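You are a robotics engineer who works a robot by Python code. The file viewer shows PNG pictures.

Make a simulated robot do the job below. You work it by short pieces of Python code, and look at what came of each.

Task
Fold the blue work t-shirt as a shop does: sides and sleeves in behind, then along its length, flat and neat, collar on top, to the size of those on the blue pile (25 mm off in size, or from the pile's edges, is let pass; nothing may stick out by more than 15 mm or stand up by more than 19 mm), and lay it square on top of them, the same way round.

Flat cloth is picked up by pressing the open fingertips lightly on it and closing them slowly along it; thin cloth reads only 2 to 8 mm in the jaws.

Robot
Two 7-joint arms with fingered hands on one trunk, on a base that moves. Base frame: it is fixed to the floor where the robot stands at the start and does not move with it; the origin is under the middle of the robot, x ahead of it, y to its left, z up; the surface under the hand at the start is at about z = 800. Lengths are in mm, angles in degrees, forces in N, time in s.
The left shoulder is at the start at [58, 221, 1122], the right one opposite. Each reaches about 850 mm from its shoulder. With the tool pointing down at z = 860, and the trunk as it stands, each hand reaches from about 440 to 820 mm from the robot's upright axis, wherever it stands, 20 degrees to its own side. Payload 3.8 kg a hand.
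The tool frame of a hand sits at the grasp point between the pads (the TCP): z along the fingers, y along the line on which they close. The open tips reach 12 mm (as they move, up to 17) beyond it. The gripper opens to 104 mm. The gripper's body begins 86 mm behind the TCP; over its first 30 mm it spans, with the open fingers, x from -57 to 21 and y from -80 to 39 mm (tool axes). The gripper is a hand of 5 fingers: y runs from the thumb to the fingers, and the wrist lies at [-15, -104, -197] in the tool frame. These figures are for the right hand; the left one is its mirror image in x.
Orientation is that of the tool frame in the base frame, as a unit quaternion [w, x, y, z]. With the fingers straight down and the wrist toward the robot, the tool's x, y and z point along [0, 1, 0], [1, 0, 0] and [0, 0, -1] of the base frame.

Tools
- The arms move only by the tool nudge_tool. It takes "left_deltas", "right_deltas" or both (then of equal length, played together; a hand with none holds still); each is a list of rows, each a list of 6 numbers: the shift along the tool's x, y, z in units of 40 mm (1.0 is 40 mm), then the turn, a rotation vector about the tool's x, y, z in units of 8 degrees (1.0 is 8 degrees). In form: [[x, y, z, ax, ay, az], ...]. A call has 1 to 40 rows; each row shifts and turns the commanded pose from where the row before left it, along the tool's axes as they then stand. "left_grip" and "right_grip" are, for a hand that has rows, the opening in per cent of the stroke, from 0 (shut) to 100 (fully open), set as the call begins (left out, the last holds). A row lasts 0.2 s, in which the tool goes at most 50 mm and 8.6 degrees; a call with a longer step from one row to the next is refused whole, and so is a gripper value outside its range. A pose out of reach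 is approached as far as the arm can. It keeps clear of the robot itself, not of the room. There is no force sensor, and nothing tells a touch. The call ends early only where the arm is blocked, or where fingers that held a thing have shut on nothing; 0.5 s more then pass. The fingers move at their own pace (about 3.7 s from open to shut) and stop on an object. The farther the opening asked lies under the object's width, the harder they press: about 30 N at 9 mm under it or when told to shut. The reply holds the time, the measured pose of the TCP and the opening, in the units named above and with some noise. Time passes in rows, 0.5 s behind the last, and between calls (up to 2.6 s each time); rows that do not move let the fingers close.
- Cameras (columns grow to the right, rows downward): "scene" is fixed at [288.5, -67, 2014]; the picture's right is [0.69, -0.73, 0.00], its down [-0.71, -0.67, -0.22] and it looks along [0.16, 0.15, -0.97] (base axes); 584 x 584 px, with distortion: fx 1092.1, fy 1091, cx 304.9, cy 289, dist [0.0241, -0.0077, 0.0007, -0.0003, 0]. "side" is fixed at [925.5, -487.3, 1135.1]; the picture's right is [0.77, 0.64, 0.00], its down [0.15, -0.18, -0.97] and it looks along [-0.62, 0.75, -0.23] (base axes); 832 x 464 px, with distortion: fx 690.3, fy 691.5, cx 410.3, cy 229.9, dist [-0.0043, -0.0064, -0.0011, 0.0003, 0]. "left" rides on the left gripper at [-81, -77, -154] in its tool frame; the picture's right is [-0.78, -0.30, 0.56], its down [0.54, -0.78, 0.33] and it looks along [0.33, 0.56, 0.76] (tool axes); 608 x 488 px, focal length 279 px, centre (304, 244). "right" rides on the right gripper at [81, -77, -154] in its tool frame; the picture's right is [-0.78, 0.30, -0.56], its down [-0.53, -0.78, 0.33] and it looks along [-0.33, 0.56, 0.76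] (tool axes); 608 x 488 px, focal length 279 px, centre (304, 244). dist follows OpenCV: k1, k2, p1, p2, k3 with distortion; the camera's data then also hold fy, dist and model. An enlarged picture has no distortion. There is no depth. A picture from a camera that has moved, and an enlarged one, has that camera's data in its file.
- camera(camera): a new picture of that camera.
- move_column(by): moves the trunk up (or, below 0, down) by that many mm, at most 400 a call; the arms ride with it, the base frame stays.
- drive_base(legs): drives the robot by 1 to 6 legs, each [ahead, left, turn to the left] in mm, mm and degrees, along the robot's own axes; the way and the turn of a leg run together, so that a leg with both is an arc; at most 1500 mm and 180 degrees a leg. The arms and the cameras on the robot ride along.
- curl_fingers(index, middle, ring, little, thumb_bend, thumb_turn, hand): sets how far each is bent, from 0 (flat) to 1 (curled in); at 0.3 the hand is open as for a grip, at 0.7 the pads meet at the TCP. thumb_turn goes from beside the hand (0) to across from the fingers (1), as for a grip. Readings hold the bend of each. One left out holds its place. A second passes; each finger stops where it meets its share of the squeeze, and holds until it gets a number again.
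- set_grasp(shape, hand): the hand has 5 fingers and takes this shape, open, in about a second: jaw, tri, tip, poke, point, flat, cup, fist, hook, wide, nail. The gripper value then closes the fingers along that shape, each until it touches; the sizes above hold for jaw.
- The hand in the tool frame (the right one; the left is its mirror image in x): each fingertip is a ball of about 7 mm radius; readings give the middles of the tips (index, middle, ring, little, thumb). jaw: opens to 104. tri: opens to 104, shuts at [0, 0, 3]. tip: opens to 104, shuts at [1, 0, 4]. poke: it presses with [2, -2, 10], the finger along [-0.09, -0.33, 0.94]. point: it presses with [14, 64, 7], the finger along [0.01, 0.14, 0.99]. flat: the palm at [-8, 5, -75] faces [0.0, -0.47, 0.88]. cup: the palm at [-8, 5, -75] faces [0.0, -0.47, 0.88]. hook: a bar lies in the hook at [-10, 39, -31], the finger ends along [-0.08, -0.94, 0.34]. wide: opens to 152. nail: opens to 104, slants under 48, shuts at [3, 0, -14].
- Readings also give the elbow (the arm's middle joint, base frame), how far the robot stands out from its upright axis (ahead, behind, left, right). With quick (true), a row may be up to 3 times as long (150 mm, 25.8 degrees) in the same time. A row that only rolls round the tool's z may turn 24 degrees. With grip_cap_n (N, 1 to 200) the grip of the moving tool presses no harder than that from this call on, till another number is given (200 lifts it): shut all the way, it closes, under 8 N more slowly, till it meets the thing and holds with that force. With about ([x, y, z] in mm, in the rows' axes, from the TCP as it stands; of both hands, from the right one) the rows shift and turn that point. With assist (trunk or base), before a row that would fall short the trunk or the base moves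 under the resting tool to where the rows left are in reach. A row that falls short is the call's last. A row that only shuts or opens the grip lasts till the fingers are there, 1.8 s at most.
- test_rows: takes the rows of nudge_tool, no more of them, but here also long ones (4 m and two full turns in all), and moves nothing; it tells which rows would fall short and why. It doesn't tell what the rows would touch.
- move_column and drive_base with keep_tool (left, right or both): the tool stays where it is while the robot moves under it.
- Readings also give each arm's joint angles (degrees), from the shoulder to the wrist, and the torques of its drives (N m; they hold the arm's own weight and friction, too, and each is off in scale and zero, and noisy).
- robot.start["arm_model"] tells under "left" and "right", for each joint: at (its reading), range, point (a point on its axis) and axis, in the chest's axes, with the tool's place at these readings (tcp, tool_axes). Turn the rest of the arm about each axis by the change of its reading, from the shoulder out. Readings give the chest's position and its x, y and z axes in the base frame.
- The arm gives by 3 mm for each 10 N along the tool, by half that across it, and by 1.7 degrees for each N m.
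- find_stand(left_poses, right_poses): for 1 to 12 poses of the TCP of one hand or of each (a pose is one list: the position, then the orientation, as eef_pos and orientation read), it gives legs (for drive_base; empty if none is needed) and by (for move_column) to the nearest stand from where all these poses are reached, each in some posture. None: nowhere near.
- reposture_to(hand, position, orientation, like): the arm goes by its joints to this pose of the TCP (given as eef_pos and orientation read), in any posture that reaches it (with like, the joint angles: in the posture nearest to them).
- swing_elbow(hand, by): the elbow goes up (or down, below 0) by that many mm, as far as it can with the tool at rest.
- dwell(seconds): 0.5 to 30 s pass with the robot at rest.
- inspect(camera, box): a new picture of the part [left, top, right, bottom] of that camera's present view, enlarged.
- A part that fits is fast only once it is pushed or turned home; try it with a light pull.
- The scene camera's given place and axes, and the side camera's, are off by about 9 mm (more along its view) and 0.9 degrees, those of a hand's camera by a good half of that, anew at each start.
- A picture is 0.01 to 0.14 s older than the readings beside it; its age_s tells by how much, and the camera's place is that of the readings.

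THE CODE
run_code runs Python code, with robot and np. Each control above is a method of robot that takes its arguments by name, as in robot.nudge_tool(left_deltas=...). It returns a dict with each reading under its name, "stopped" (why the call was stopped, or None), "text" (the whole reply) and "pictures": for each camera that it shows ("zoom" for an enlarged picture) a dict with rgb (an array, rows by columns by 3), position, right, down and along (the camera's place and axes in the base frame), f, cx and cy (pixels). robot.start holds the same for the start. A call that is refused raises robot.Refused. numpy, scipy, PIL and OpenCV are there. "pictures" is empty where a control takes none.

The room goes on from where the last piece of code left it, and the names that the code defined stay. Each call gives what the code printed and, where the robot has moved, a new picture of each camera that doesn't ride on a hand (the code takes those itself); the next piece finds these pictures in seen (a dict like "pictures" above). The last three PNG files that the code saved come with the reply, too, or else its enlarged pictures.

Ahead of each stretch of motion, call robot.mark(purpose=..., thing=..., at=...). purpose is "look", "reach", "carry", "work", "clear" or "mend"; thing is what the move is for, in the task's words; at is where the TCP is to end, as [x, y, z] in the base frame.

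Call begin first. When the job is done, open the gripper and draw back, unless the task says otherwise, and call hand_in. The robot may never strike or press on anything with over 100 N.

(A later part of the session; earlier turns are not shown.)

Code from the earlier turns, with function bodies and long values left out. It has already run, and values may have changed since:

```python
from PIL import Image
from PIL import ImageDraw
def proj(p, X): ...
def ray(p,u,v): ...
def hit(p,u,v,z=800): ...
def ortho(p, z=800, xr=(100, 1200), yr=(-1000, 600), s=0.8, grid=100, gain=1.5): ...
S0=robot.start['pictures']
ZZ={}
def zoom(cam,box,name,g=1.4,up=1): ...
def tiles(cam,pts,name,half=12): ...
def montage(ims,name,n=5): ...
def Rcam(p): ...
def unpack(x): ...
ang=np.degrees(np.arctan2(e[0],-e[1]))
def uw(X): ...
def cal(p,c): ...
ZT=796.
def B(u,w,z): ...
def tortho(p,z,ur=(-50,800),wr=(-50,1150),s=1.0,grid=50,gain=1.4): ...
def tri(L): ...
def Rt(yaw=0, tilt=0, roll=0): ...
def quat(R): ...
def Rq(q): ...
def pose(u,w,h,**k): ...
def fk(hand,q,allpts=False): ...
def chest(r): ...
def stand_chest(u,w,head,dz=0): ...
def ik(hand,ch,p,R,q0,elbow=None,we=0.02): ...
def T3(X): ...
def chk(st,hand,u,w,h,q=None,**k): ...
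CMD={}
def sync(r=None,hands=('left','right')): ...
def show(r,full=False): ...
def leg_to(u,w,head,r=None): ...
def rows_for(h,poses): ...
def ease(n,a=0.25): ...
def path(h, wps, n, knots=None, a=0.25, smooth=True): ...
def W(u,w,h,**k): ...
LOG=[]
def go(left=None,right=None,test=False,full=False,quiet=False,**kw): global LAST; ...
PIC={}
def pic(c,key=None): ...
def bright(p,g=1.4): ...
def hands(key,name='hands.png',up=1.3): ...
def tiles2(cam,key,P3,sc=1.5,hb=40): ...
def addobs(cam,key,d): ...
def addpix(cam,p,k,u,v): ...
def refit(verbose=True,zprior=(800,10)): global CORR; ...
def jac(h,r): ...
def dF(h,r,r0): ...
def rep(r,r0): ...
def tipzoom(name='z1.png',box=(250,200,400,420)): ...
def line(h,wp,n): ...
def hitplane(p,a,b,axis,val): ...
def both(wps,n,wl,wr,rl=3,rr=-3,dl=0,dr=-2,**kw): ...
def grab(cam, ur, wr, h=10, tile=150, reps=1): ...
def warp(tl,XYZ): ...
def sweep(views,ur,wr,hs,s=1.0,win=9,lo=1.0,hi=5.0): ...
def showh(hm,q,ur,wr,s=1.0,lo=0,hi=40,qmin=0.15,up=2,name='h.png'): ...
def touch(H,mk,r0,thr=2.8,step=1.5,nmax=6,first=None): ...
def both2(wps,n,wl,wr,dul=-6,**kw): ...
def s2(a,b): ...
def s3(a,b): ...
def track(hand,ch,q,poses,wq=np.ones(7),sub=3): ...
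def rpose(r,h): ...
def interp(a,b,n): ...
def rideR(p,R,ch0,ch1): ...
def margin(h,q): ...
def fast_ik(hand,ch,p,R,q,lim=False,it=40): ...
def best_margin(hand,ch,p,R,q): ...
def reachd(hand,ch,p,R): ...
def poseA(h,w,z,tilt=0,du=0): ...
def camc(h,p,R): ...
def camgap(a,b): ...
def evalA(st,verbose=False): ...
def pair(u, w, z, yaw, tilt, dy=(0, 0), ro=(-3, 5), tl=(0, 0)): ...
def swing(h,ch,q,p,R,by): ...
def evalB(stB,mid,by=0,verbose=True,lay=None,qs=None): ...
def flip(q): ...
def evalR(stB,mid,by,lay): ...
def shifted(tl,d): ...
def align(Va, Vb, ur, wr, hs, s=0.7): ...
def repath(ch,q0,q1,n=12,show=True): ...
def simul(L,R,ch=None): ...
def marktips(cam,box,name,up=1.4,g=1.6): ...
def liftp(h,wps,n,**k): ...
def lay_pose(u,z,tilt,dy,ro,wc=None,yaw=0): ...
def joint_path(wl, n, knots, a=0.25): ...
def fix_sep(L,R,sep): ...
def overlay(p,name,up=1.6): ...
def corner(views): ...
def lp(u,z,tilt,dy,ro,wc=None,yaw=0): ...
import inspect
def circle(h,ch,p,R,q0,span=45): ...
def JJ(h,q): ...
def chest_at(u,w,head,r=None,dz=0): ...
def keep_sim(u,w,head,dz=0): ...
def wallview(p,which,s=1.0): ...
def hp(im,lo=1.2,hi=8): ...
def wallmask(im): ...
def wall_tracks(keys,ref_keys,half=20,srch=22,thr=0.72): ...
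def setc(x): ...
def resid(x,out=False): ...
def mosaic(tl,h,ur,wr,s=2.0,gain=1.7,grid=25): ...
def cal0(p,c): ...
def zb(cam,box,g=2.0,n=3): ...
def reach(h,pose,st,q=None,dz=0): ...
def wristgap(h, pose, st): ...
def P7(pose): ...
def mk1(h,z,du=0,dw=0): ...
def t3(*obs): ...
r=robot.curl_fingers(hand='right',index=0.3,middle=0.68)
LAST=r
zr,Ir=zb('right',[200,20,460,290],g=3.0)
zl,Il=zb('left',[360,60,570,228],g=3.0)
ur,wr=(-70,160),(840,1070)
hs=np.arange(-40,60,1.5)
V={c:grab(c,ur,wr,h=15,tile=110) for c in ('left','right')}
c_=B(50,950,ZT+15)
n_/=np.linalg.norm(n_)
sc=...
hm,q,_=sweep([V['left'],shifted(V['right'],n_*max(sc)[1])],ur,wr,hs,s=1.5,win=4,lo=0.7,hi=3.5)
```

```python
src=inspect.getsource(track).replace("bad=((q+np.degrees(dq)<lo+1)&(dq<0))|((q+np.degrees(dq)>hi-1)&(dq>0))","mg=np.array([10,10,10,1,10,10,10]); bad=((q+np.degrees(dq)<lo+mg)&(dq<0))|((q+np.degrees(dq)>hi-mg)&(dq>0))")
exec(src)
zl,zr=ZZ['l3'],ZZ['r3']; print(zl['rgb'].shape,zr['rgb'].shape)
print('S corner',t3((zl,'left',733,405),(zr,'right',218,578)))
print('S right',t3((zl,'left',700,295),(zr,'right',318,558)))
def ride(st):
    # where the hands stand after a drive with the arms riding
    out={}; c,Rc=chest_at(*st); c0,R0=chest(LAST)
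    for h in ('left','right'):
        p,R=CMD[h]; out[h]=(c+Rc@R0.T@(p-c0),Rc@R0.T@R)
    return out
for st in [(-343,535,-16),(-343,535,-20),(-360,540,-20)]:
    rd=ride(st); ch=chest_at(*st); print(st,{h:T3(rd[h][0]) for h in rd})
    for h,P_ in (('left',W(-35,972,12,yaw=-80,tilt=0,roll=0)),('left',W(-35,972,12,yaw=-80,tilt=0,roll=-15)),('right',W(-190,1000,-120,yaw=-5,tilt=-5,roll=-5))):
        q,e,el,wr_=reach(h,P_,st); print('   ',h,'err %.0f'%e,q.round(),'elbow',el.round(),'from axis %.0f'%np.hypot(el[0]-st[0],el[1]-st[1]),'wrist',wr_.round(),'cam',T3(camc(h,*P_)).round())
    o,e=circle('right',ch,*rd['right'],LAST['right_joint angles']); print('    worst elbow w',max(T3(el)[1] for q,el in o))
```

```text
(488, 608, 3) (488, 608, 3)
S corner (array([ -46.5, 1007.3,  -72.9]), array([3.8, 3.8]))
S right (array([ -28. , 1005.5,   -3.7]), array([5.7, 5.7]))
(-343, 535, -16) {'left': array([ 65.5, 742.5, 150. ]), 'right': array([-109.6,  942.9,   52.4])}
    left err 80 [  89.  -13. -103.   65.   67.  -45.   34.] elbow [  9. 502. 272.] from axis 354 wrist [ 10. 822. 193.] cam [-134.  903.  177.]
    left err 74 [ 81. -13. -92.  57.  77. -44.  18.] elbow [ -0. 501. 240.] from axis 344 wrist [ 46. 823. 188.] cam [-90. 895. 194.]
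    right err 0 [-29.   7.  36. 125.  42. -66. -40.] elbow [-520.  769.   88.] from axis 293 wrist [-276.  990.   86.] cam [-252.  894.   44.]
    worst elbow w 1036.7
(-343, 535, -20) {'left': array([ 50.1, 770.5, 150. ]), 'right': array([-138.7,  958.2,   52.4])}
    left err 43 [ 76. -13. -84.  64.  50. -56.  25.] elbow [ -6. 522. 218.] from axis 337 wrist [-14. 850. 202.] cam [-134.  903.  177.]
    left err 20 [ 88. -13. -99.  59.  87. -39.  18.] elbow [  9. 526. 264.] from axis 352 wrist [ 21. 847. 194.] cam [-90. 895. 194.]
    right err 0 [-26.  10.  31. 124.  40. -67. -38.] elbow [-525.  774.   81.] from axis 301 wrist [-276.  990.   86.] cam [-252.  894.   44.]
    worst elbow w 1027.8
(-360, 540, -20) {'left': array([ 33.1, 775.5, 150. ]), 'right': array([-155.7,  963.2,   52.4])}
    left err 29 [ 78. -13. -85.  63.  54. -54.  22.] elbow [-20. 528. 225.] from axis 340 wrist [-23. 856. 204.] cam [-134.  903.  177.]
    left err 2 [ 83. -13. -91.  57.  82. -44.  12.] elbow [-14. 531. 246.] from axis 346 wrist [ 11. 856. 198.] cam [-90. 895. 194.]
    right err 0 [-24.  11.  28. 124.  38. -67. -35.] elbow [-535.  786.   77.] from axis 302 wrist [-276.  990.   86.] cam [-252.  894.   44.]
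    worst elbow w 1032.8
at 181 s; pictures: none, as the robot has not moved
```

```python
robot.mark(purpose='mend', thing='blue work t-shirt', at=[float(v) for v in W(-35,868,70)[0]])
leg=leg_to(-350,535,-10.1); print(leg)
r=robot.drive_base(legs=[leg]); LAST=r; sync(); show(r); print(r['stopped'],r['stands out'])
ST=(*uw(r['robot x, y, heading'][:2]),r['robot x, y, heading'][2]-ang)
for y,t_,ro in ((-30,0,0),(-45,0,0),(-60,0,0),(-45,-10,0),(-60,0,10),(50,0,-10)):
    P_=W(-30,868,15,yaw=y,tilt=t_,roll=ro); q,e,el,wr_=reach('right',P_,ST); print(y,t_,ro,'err %.0f'%e,q.round(),el.round(),wr_.round(),T3(camc('right',*P_)).round())
hands('c18')
```

```text
[-23.105898346820208, 87.86906337160741, 0.007896728666194619]
t 182.8 stopped None base [-352.3  534.8] -9.8 chest z 1130.0
left [ 79.9 705.  147.5] w=47.3 elbow [ 30. 324. 255.] err [0. 0. 0.] rot [0. 0. 0.]
right [-74.9 922.6  50.4] w=72.4 elbow [-370.  903.   71.] err [0. 0. 0.] rot [0. 0. 0.]
None [530.0, 390.0, 340.0, 440.0]
-30 0 0 err 12 [ -5.  -8.   7. 143. -11. -92.   5.] [-372.  724.   39.] [-113.  833.  211.] [-61. 751. 180.]
-45 0 0 err 7 [ -6. -10.   1. 143. -27. -92.  19.] [-371.  708.   42.] [-106.  805.  211.] [-29. 747. 180.]
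-60 0 0 err 0 [  -4.    2.   -6.  141.  -30. -103.   43.] [-373.  768.   36.] [-95. 785. 212.] [  2. 751. 180.]
-45 -10 0 err 0 [   0.   11.    2.  140.   -5. -109.   35.] [-360.  822.   40.] [-89. 830. 228.] [ -8. 768. 192.]
-60 0 10 err 11 [ -8. -13.   1. 143. -30. -89.  35.] [-378.  693.   47.] [-110.  802.  205.] [-24. 766. 192.]
50 0 -10 err 0 [ -7.  24.  20. 134.  58. -91. -53.] [-403.  884.   67.] [-112.  936.  212.] [-172.  860.  163.]
at 183 s; pictures: scene, side, hands.png
```

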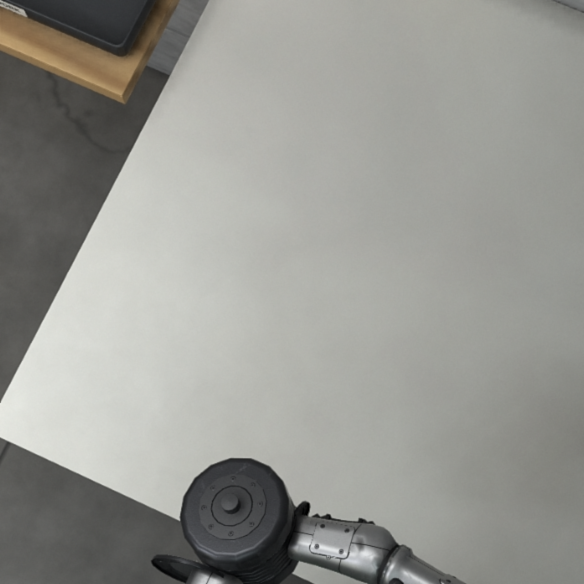

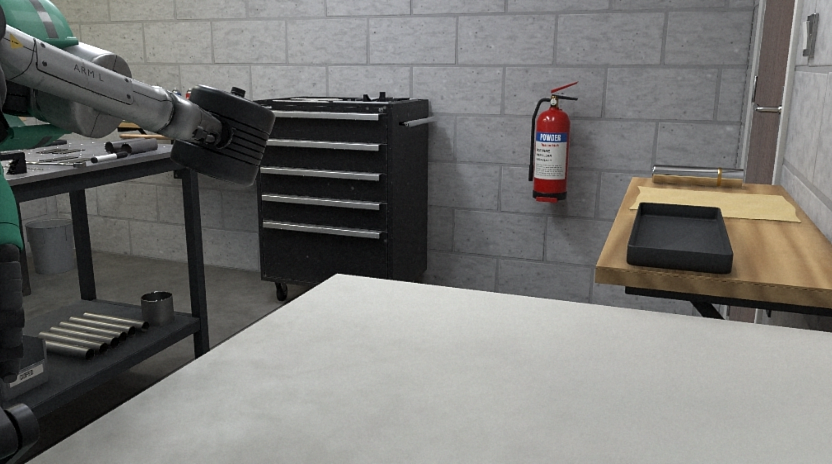

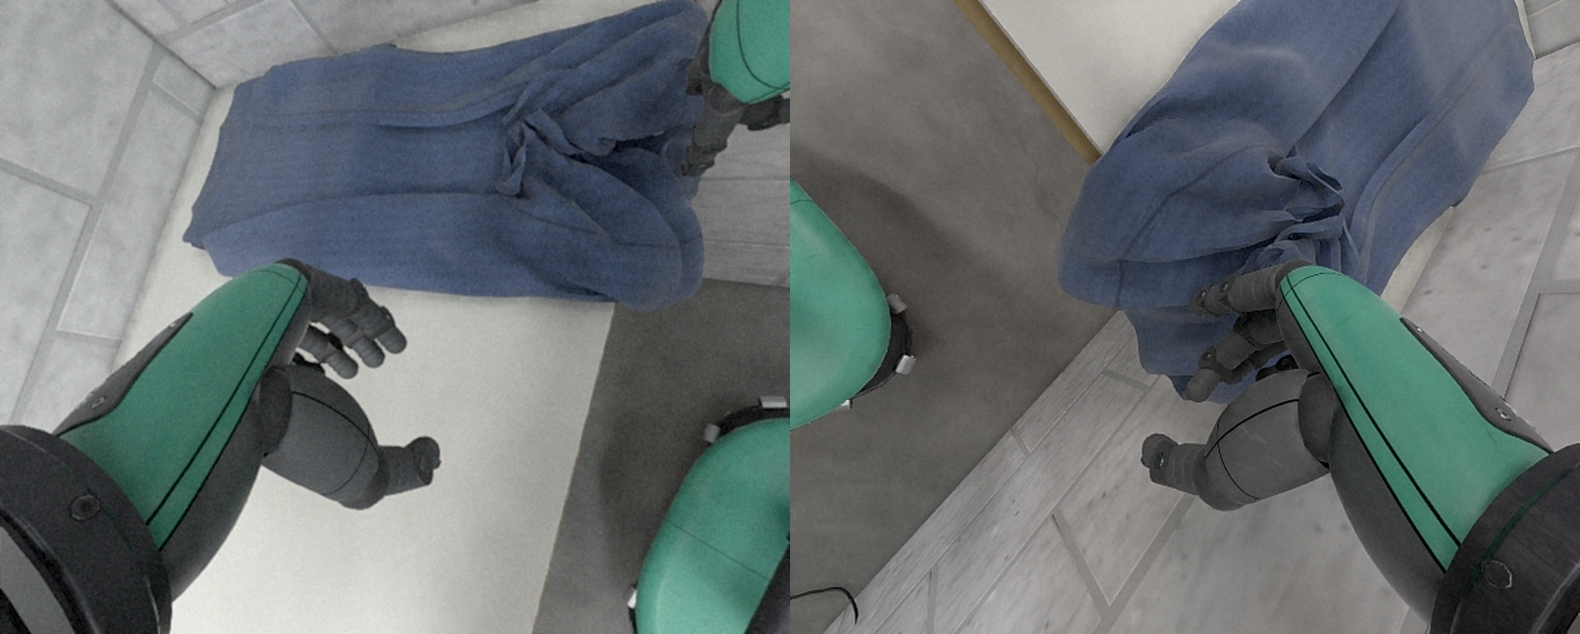

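```python
import time
ps=pic('scene'); pd=pic('side')
Image.fromarray(bright(ps) if isinstance(bright(ps),np.ndarray) else np.array(bright(ps))).save('sc.png')
Image.fromarray(np.array(bright(pd))).save('sd.png')
hands('cur')
show(LAST,True)
```

```text
t 182.8 stopped None base [-352.3  534.8] -9.8 chest z 1130.0
left [ 79.9 705.  147.5] w=47.3 elbow [ 30. 324. 255.] err [0. 0. 0.] rot [0. 0. 0.]
   q [83.0, 16.1, -69.0, 105.2, 56.4, -89.4, 46.0] tq [14.69, -0.57, 7.81, 1.57, -0.4, 0.34, -0.1] 
   tips [[-5.9, 31.9, 4.3], [10.6, 30.7, 4.4], [28.1, 31.0, 0.5], [42.0, 33.4, -11.3], [-0.6, -31.4, 2.8]] bend [0.52, 0.52, 0.52, 0.52, 0.51, 1.0]
right [-74.9 922.6  50.4] w=72.4 elbow [-370.  903.   71.] err [0. 0. 0.] rot [0. 0. 0.]
   q [0.4, 27.4, 19.0, 139.6, 34.7, -113.1, -11.8] tq [5.24, 4.36, 3.52, 5.23, -0.07, 0.31, -0.03] 
   tips [[5.4, 59.9, 3.5], [-10.9, 9.5, 4.1], [-27.3, 28.1, -0.3], [-41.9, 29.0, -11.5], [1.0, -28.7, 3.2]] bend [0.3, 0.67, 0.54, 0.54, 0.55, 1.0]
at 183 s; pictures: sc.png, sd.png, hands.png
```

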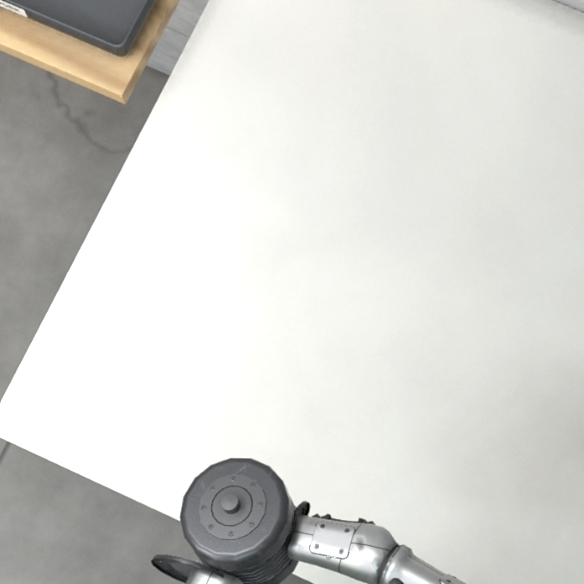

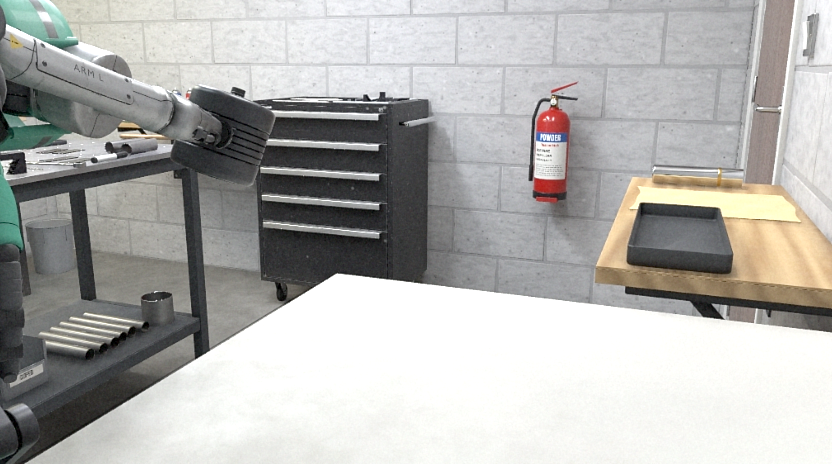

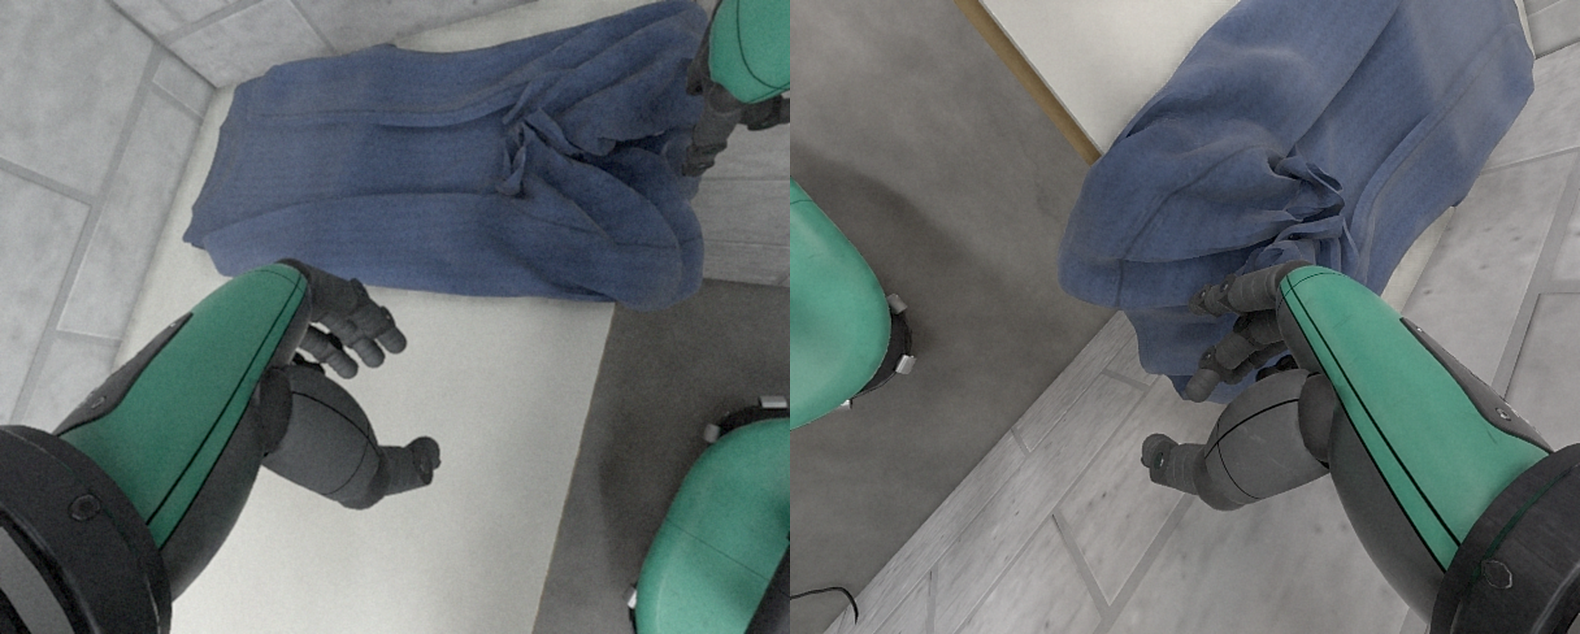

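```python
zA,IA=zb('right',[190,120,440,320],g=2.0)
zB,IB=zb('left',[370,60,590,240],g=2.0)
zC,IC=zb('left',[120,90,290,230],g=2.0)
IA=IA.resize((1185,951),Image.LANCZOS); IA.save('a.png'); IB.resize((1185,951),Image.LANCZOS).save('b.png'); IC.resize((1185,951),Image.LANCZOS).save('c.png')
print(zA['rgb'].shape,zB['rgb'].shape,zC['rgb'].shape)
```

```text
(488, 608, 3) (488, 608, 3) (488, 608, 3)
at 183 s; pictures: a.png, b.png, c.png
```

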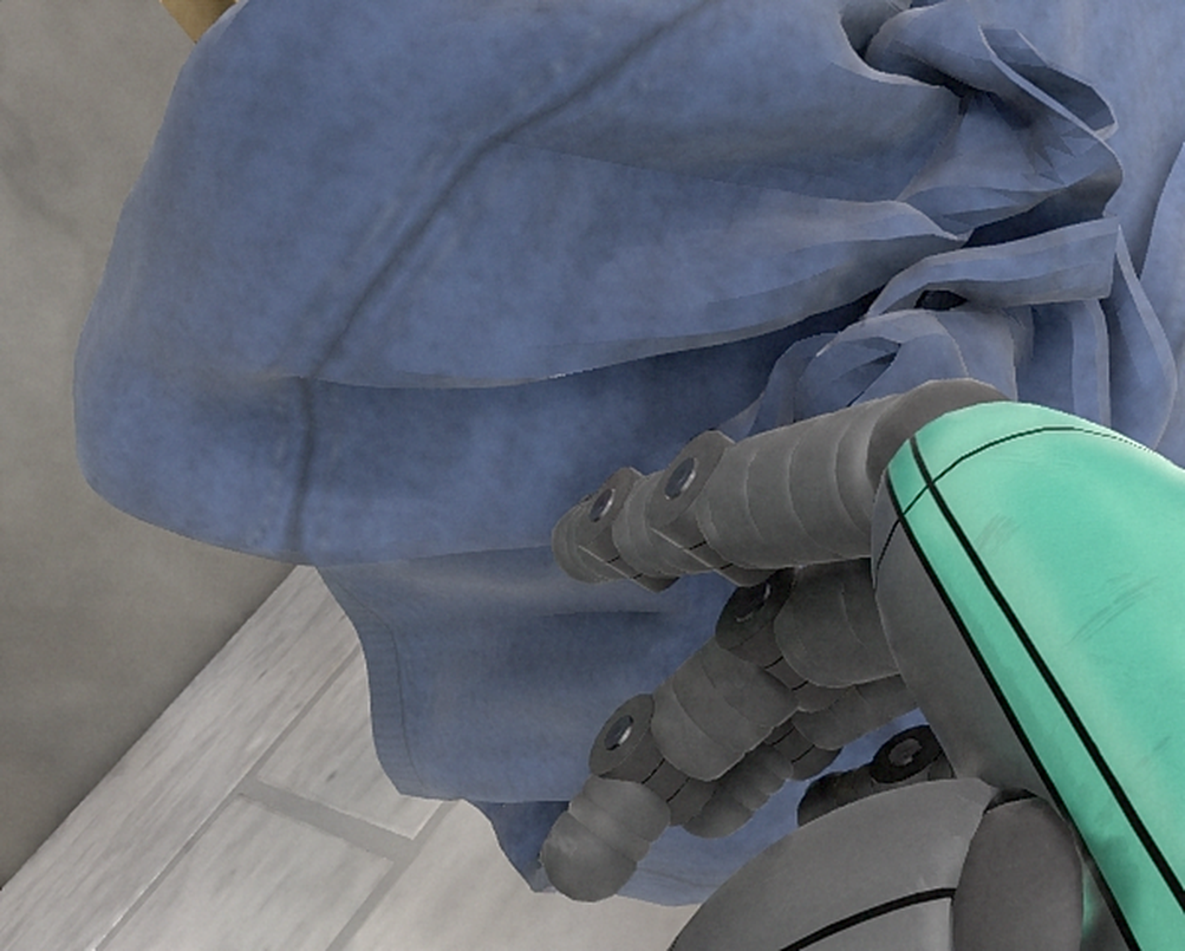

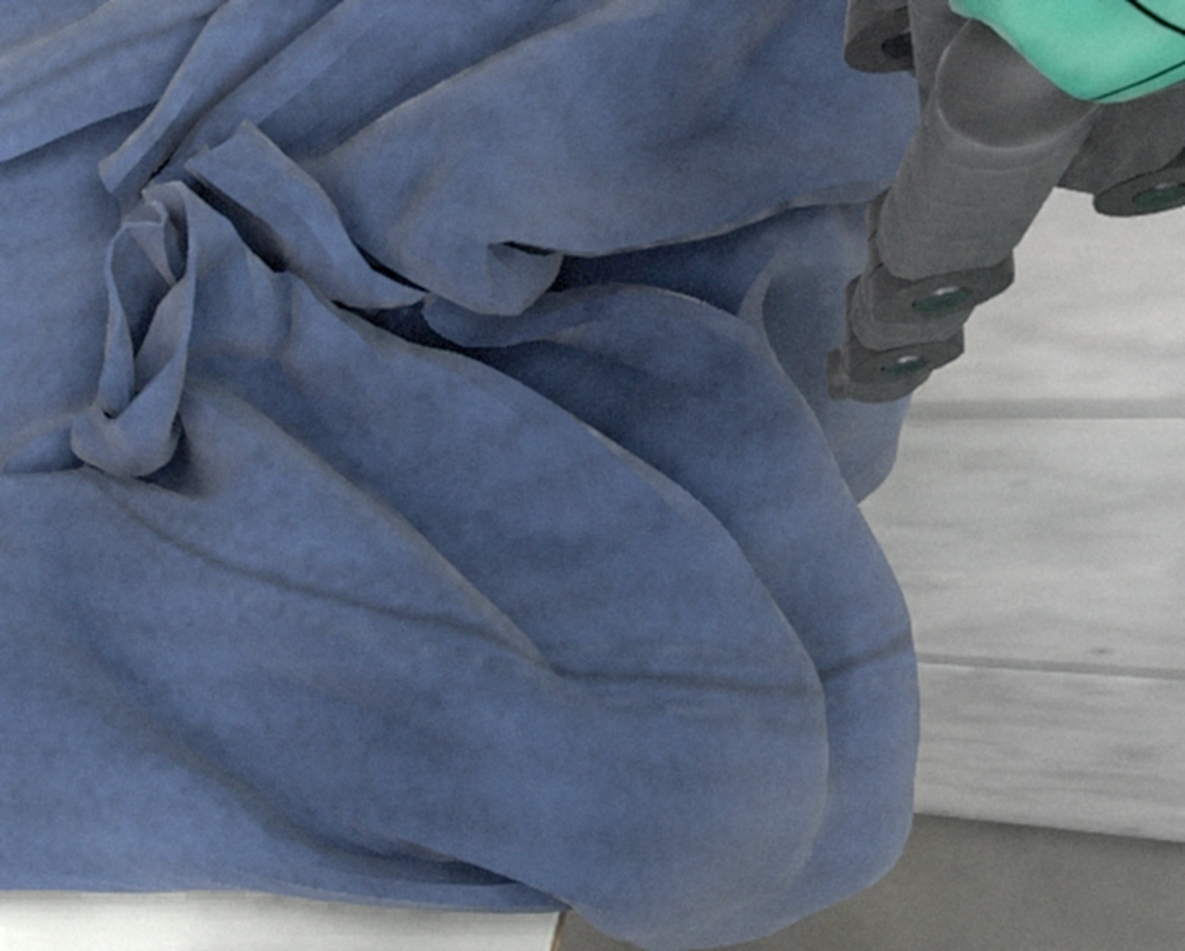

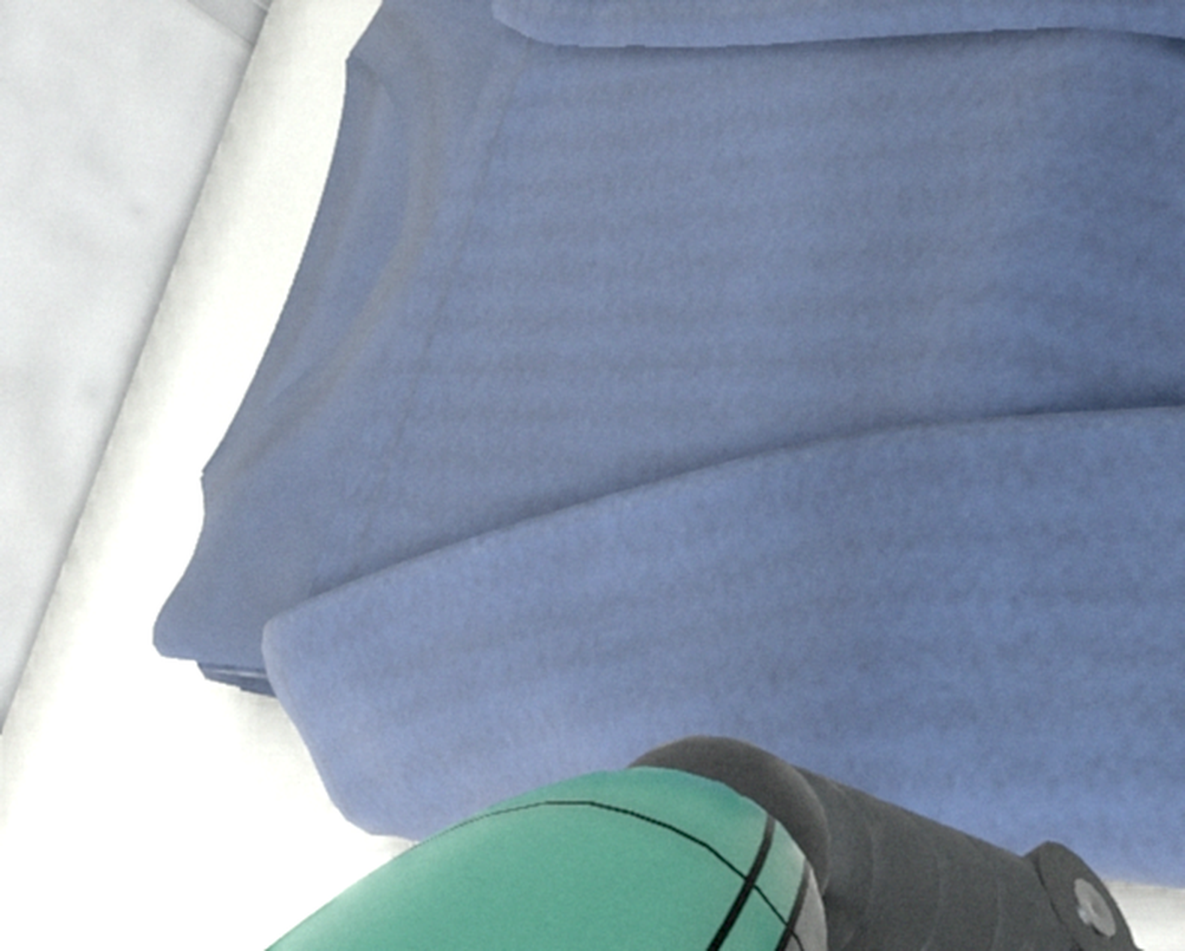

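```python
for i,r in enumerate(LOG):
    b=uw(r['robot x, y, heading'][:2]).round(); 
    print(i,r['t'],b,round(r['robot x, y, heading'][2]-ang),'L',T3(np.array(r['left_eef_pos'])).round(),r['left_gripper_width'],'R',T3(np.array(r['right_eef_pos'])).round(),r['right_gripper_width'])
print(list(PIC.keys()))
for n in ['S0','s1','s2','s3','SN','I1','I2','I3','I4','I5','I6']:
    v=globals()[n]; print(n,type(v), (list(v.keys()) if isinstance(v,dict) else getattr(v,'size',None)))
```

```text
0 5.8 [-191.  350.] 0 L [499.  49.  44.] 69.0 R [499. 656.  46.] 68.6
1 7.2 [-191.  350.] 0 L [502.  49.  23.] 69.0 R [502. 657.  24.] 68.6
2 7.8 [-191.  350.] 0 L [502.  48.  21.] 69.0 R [503. 656.  22.] 68.6
3 8.5 [-191.  350.] 0 L [502.  49.  19.] 69.0 R [502. 656.  19.] 68.6
4 9.1 [-191.  350.] 0 L [502.  49.  18.] 67.1 R [502. 652.  19.] 68.7
5 9.5 [-191.  350.] 0 L [502.  49.  18.] 67.1 R [502. 652.  18.] 68.7
6 11.4 [-191.  350.] 0 L [486.  49.  17.] 19.3 R [486. 651.  18.] 20.3
7 13.8 [-191.  350.] 0 L [484.  49.  18.] 2.9 R [484. 652.  19.] 4.9
8 15.8 [-191.  350.] 0 L [409.  47. 109.] 0.0 R [409. 653. 112.] 2.1
9 18.5 [-191.  350.] 0 L [261.  44. 253.] 0.0 R [261. 658. 253.] 2.1
10 24.0 [-191.  350.] 0 L [369.  42. 149.] 0.0 R [369. 660. 149.] 1.3
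11 25.9 [-191.  350.] 0 L [423.  43. 130.] 0.0 R [424. 659. 130.] 1.3
12 28.6 [-191.  350.] 0 L [518.  46.  28.] 0.0 R [519. 656.  28.] 1.3
13 30.9 [-191.  350.] 0 L [548.  46.  34.] 51.9 R [549. 656.  34.] 52.1
14 33.2 [-191.  350.] 0 L [398.  51. 120.] 59.5 R [399. 652. 120.] 61.0
15 35.3 [-191.  350.] 0 L [270.  54.  25.] 66.4 R [275. 654.  26.] 67.5
16 36.4 [-191.  350.] 0 L [270.  53.  18.] 66.5 R [280. 658.  19.] 67.8
17 37.1 [-191.  350.] 0 L [270.  53.  19.] 72.7 R [280. 658.  19.] 68.0
18 39.0 [-191.  350.] 0 L [294.  54.  18.] 16.9 R [303. 659.  18.] 20.2
19 40.8 [-191.  350.] 0 L [298.  53.  18.] 4.3 R [307. 658.  20.] 3.4
20 44.6 [-191.  350.] 0 L [473.  48. 258.] 2.7 R [478. 664. 257.] 0.0
21 47.5 [-191.  350.] 0 L [538.  46. 244.] 2.7 R [544. 665. 244.] 0.0
22 51.3 [-191.  350.] 0 L [378.  47. 164.] 2.7 R [383. 664. 164.] 0.0
23 54.3 [-191.  350.] 0 L [260.  50.  36.] 2.0 R [266. 660.  36.] 0.0
24 58.7 [-191.  350.] 0 L [533.  46. 300.] 2.0 R [539. 664. 300.] 0.0
25 63.1 [-191.  350.] 0 L [432.  47. 168.] 2.0 R [439. 665. 168.] 0.0
26 66.3 [-191.  350.] 0 L [302.  51.  35.] 2.0 R [310. 660.  35.] 0.0
27 68.8 [-191.  350.] 0 L [269.  51.  35.] 52.6 R [276. 660.  36.] 52.4
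28 70.3 [-191.  350.] 0 L [251.  52.  22.] 52.6 R [259. 656.  23.] 52.4
29 71.2 [-191.  350.] 0 L [252.  52.  20.] 52.6 R [260. 656.  21.] 51.8
30 73.5 [-191.  350.] 0 L [308.  80. 170.] 69.9 R [348. 628. 251.] 67.8
31 82.9 [-187.  289.] -25 L [515. 349.  55.] 69.9 R [300. 354.  56.] 67.6
32 84.7 [-187.  289.] -25 L [511. 349.  30.] 69.9 R [301. 354.  30.] 67.6
33 85.6 [-187.  289.] -25 L [511. 349.  22.] 69.9 R [302. 354.  22.] 67.6
34 87.0 [-187.  289.] -25 L [511. 349.  20.] 68.7 R [301. 353.  20.] 52.1
35 87.8 [-187.  289.] -25 L [510. 349.  20.] 68.9 R [301. 353.  20.] 45.5
36 88.6 [-187.  289.] -25 L [511. 349.  20.] 68.7 R [301. 353.  20.] 44.1
37 90.5 [-187.  289.] -25 L [511. 364.  20.] 22.4 R [302. 368.  19.] 14.8
38 92.1 [-187.  289.] -25 L [511. 369.  21.] 6.2 R [301. 373.  20.] 4.5
39 96.5 [-187.  289.] -25 L [510. 484. 220.] 0.0 R [296. 489. 219.] 1.3
40 104.0 [-187.  289.] -25 L [517. 645. 411.] 0.0 R [462. 852. 409.] 0.0
41 118.5 [-186.  641.] -10 L [480. 806. 216.] 0.0 R [ 480. 1026.  216.] 0.0
42 121.7 [-186.  641.] -10 L [400. 805. 147.] 0.0 R [ 400. 1025.  148.] 0.0
43 125.4 [-186.  641.] -10 L [312. 805.  80.] 0.0 R [ 312. 1025.   82.] 0.0
44 126.6 [-186.  641.] -10 L [298. 808.  73.] 0.0 R [ 298. 1028.   74.] 0.0
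45 128.6 [-186.  641.] -10 L [267. 808.  70.] 52.6 R [ 267. 1029.   71.] 51.9
46 131.6 [-186.  641.] -10 L [400. 720. 205.] 52.2 R [ 400. 1007.  207.] 51.8
47 135.1 [-186.  641.] -10 L [579. 820.  82.] 52.2 R [ 576. 1013.   83.] 51.8
48 136.9 [-186.  641.] -10 L [579. 819.  68.] 52.2 R [ 576. 1013.   68.] 51.8
49 138.5 [-186.  641.] -10 L [579. 819.  62.] 52.6 R [ 576. 1013.   63.] 51.8
50 139.0 [-186.  641.] -10 L [579. 819.  61.] 52.2 R [ 576. 1013.   60.] 51.9
51 139.8 [-186.  641.] -10 L [578. 819.  61.] 52.4 R [ 577. 1013.   60.] 51.9
52 140.9 [-186.  641.] -10 L [578. 819.  58.] 52.2 R [ 576. 1013.   57.] 51.4
53 145.6 [-186.  641.] -10 L [577. 820.  57.] 0.0 R [ 576. 1013.   57.] 0.0
54 147.2 [-186.  641.] -10 L [563. 819.  99.] 0.0 R [ 561. 1013.   98.] 0.0
55 149.8 [-186.  641.] -10 L [440. 821. 166.] 0.0 R [ 440. 1013.  165.] 0.0
56 157.0 [-343.  626.] -10 L [ 26. 819.  26.] 0.0 R [  25. 1009.   26.] 0.0
57 161.3 [-343.  626.] -10 L [137. 722. 189.] 47.3 R [136. 989. 175.] 47.5
58 163.4 [-343.  626.] -10 L [ 86. 790. 149.] 47.3 R [ 69. 999.  88.] 47.5
59 164.7 [-343.  626.] -10 L [ 86. 790. 148.] 47.3 R [ 71. 999.  37.] 47.5
60 169.0 [-343.  626.] -10 L [ 86. 790. 148.] 47.3 R [ 72. 999.  37.] 0.0
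61 171.3 [-343.  626.] -10 L [ 87. 790. 148.] 47.3 R [-41. 988.  14.] 0.0
62 174.6 [-343.  626.] -10 L [ 87. 790. 148.] 47.3 R [-124. 1021.  -86.] 39.9
63 177.4 [-343.  626.] -10 L [ 86. 789. 149.] 47.3 R [ -69. 1007.   52.] 39.8
[('a', 'left'), ('a', 'right'), ('b', 'left'), ('b', 'right'), ('c', 'left'), ('c', 'right'), ('d', 'left'), ('d', 'right'), ('d', 'scene'), ('d', 'side'), ('e', 'left'), ('e', 'right'), ('e', 'scene'), ('e', 'side'), ('f', 'left'), ('f', 'right'), ('f', 'scene'), ('f', 'side'), ('g', 'side'), ('g', 'scene'), ('h', 'side'), ('h', 'scene'), ('h', 'left'), ('h', 'right'), ('i', 'side'), ('i', 'scene'), ('i', 'left'), ('i', 'right'), ('j', 'side'), ('j', 'scene'), ('j', 'left'), ('j', 'right'), ('k', 'left'), ('k', 'right'), ('l', 'scene'), ('m', 'side'), ('m', 'scene'), ('m', 'left'), ('m', 'right'), ('n', 'side'), ('n', 'scene'), ('o', 'side'), ('o', 'scene'), ('p', 'side'), ('p', 'scene'), ('p', 'left'), ('p', 'right'), ('q', 'side'), ('q', 'scene'), ('q', 'left'), ('q', 'right'), ('r', 'side'), ('r', 'scene'), ('s', 'side'), ('s', 'scene'), ('s', 'left'), ('s', 'right'), ('t', 'side'), ('t', 'scene'), ('t', 'left'), ('t', 'right'), ('u', 'left'), ('u', 'right'), ('u', 'scene'), ('v', 'left'), ('v', 'right'), ('w', 'scene'), ('x', 'left'), ('x', 'right'), ('x', 'side'), ('x', 'scene'), ('y', 'left'), ('y', 'right'), ('y', 'side'), ('y', 'scene'), ('z', 'left'), ('z', 'right'), ('z', 'side'), ('z2', 'left'), ('z2', 'right'), ('A', 'left'), ('A', 'right'), ('c1', 'left'), ('c1', 'right'), ('c2', 'left'), ('c2', 'right'), ('c3', 'left'), ('c3', 'right'), ('z3', 'left'), ('z3', 'right'), ('c4', 'left'), ('c4', 'right'), ('c5', 'left'), ('c5', 'right'), ('c6', 'left'), ('c6', 'right'), ('c7', 'left'), ('c7', 'right'), ('c8', 'left'), ('c8', 'right'),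 ('c9', 'left'), ('c9', 'right'), ('c10', 'left'), ('c10', 'right'), ('c11', 'left'), ('c11', 'right'), ('c12', 'left'), ('c12', 'right'), ('c12b', 'right'), ('c13', 'left'), ('c13', 'right'), ('c14', 'left'), ('c14', 'right'), ('c15', 'left'), ('c15', 'right'), ('c16', 'left'), ('c16', 'right'), ('c17', 'left'), ('c17', 'right'), ('c18', 'left'), ('c18', 'right'), ('cur', 'left'), ('cur', 'right')]
S0 <class 'dict'> ['scene', 'right', 'left', 'side']
s1 <class 'dict'> ['position', 'right', 'down', 'along', 'f', 'cx', 'cy', 'fy', 'dist', 'model', 'age_s', 'rgb']
s2 <class 'function'> None
s3 <class 'function'> None
SN <class 'dict'> ['shut']
I1 <class 'PIL.Image.Image'> (790, 634)
I2 <class 'PIL.Image.Image'> (790, 634)
I3 <class 'PIL.Image.Image'> (790, 634)
I4 <class 'PIL.Image.Image'> (790, 634)
I5 <class 'PIL.Image.Image'> (790, 634)
I6 <class 'PIL.Image.Image'> (790, 634)
at 183 s; pictures: none, as the robot has not moved
```

```python
def lab(I,t):
    I=I.copy(); ImageDraw.Draw(I).text((5,5),t,fill=(255,0,0)); return I
ks=[k for k,c in PIC if c=='side']
ims=[lab(bright(PIC[k,'side'],1.3).resize((520,290)),k) for k in ks]
montage(ims,'a.png',3)
ks=[k for k,c in PIC if c=='scene']
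ims=[lab(tortho(cal(S0['scene'],'scene'),ZT+10,ur=(-50,780),wr=(-50,750),s=0.5,grid=100),'S0')]+[lab(tortho(cal(PIC[k,'scene'],'scene'),ZT+10,ur=(-50,780),wr=(-50,750),s=0.5,grid=100),k) for k in ks]
montage(ims,'b.png',5)
```

```text
at 183 s; pictures: a.png
```

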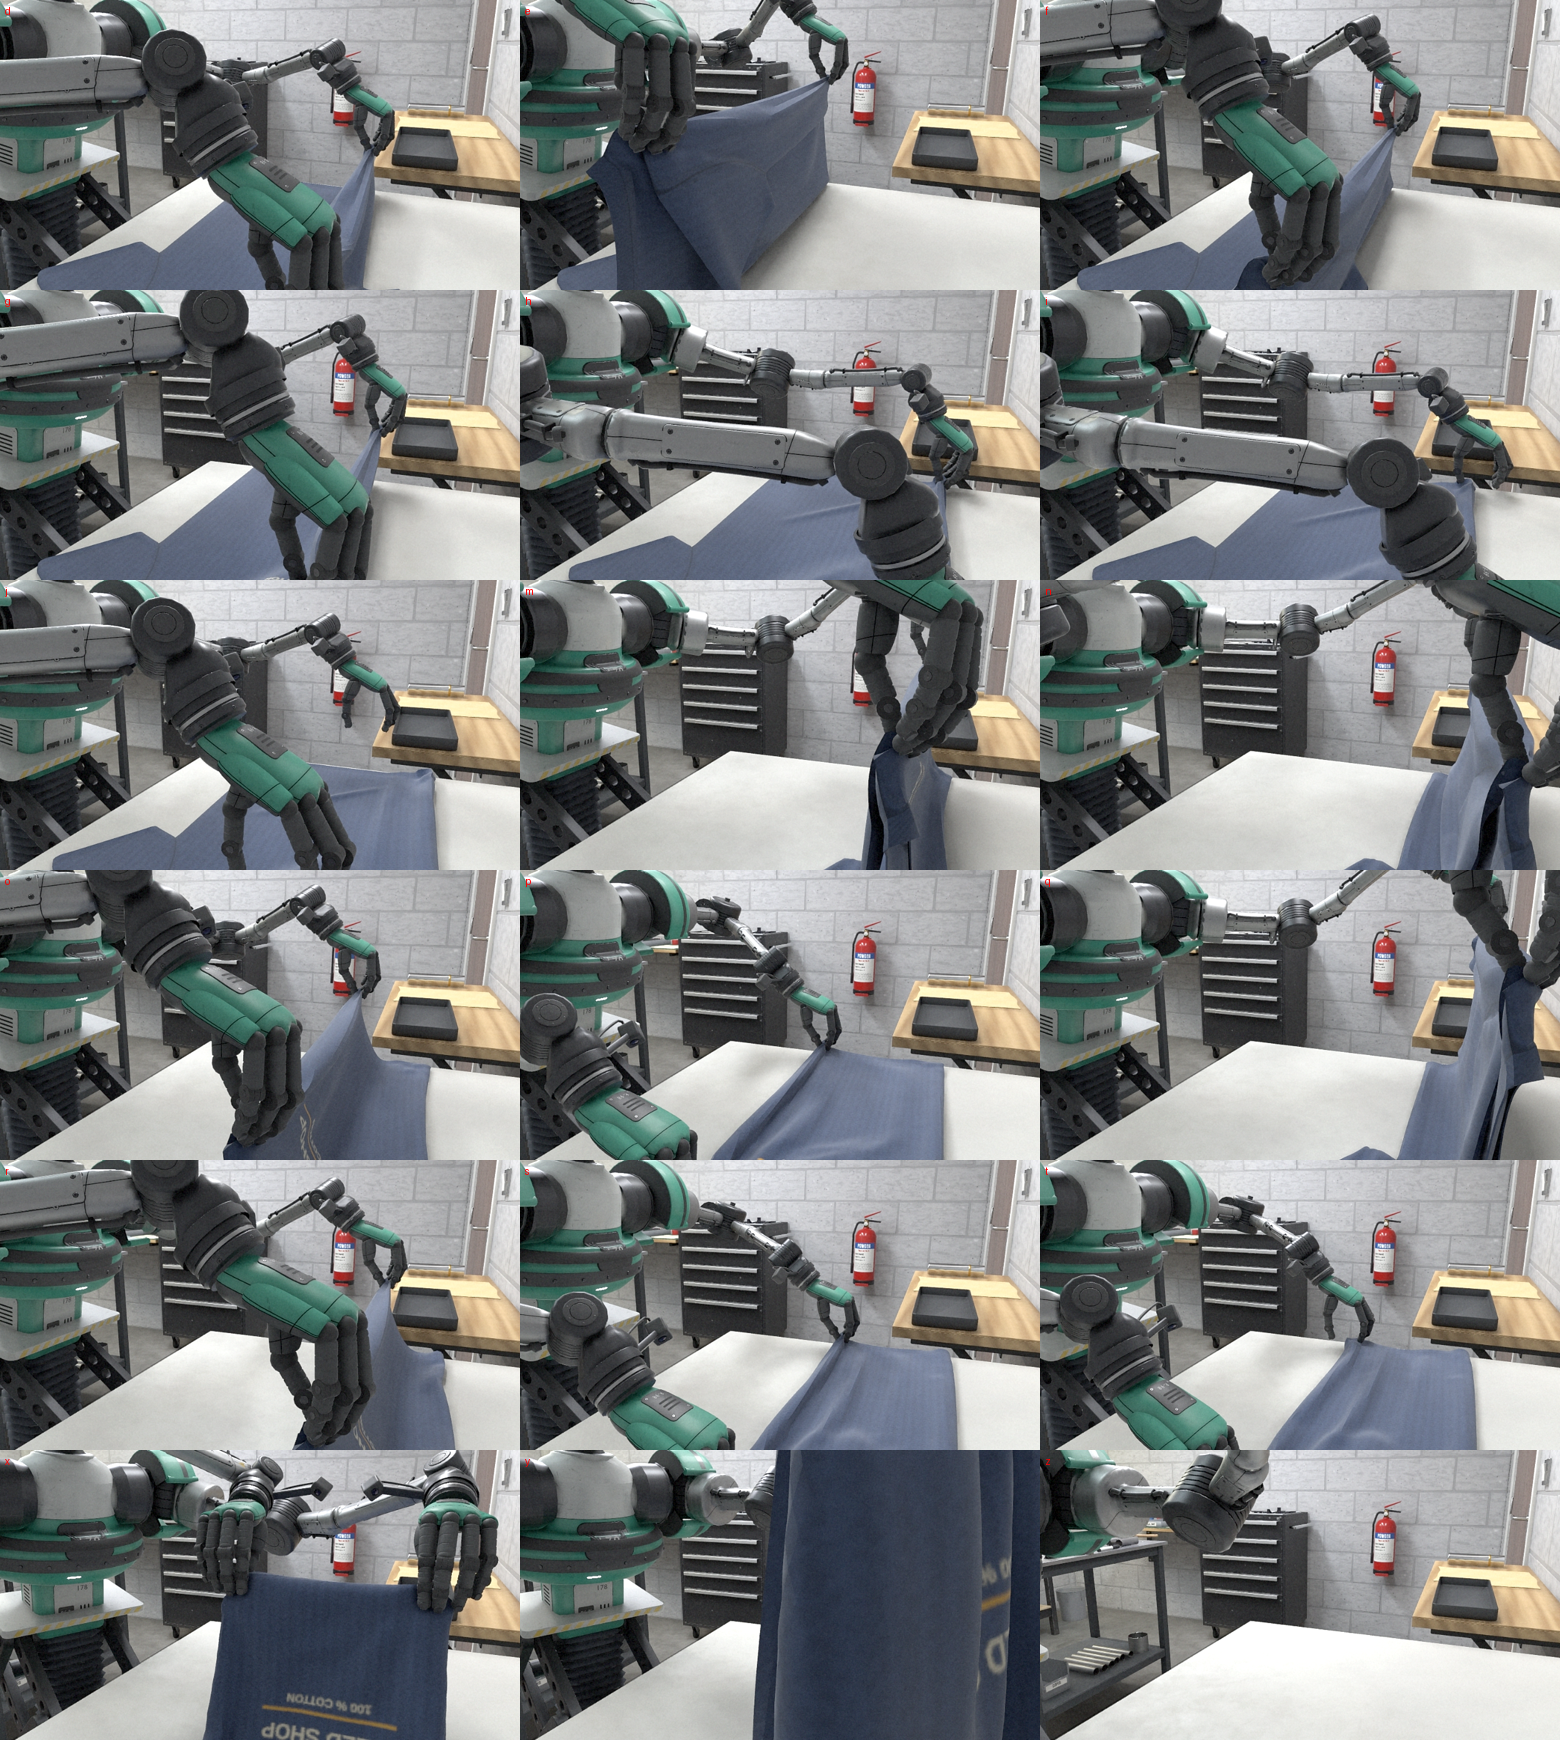

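```python
ks=['j','l','p','s','t','u','w']
ims=[lab(tortho(cal(S0['scene'],'scene'),ZT+10,ur=(-20,780),wr=(-50,720),s=0.5,grid=100),'S0')]+[lab(tortho(cal(PIC[k,'scene'],'scene'),ZT+10,ur=(-20,780),wr=(-50,720),s=0.5,grid=100),k) for k in ks]
montage(ims,'b.png',4)
ims=[lab(bright(PIC[k,c],1.5),k+c) for k in ('x','y','z','z2','A') for c in ('left','right')]
montage([i.resize((400,321)) for i in ims],'c.png',4)
```

```text
at 183 s; pictures: b.png, c.png
```

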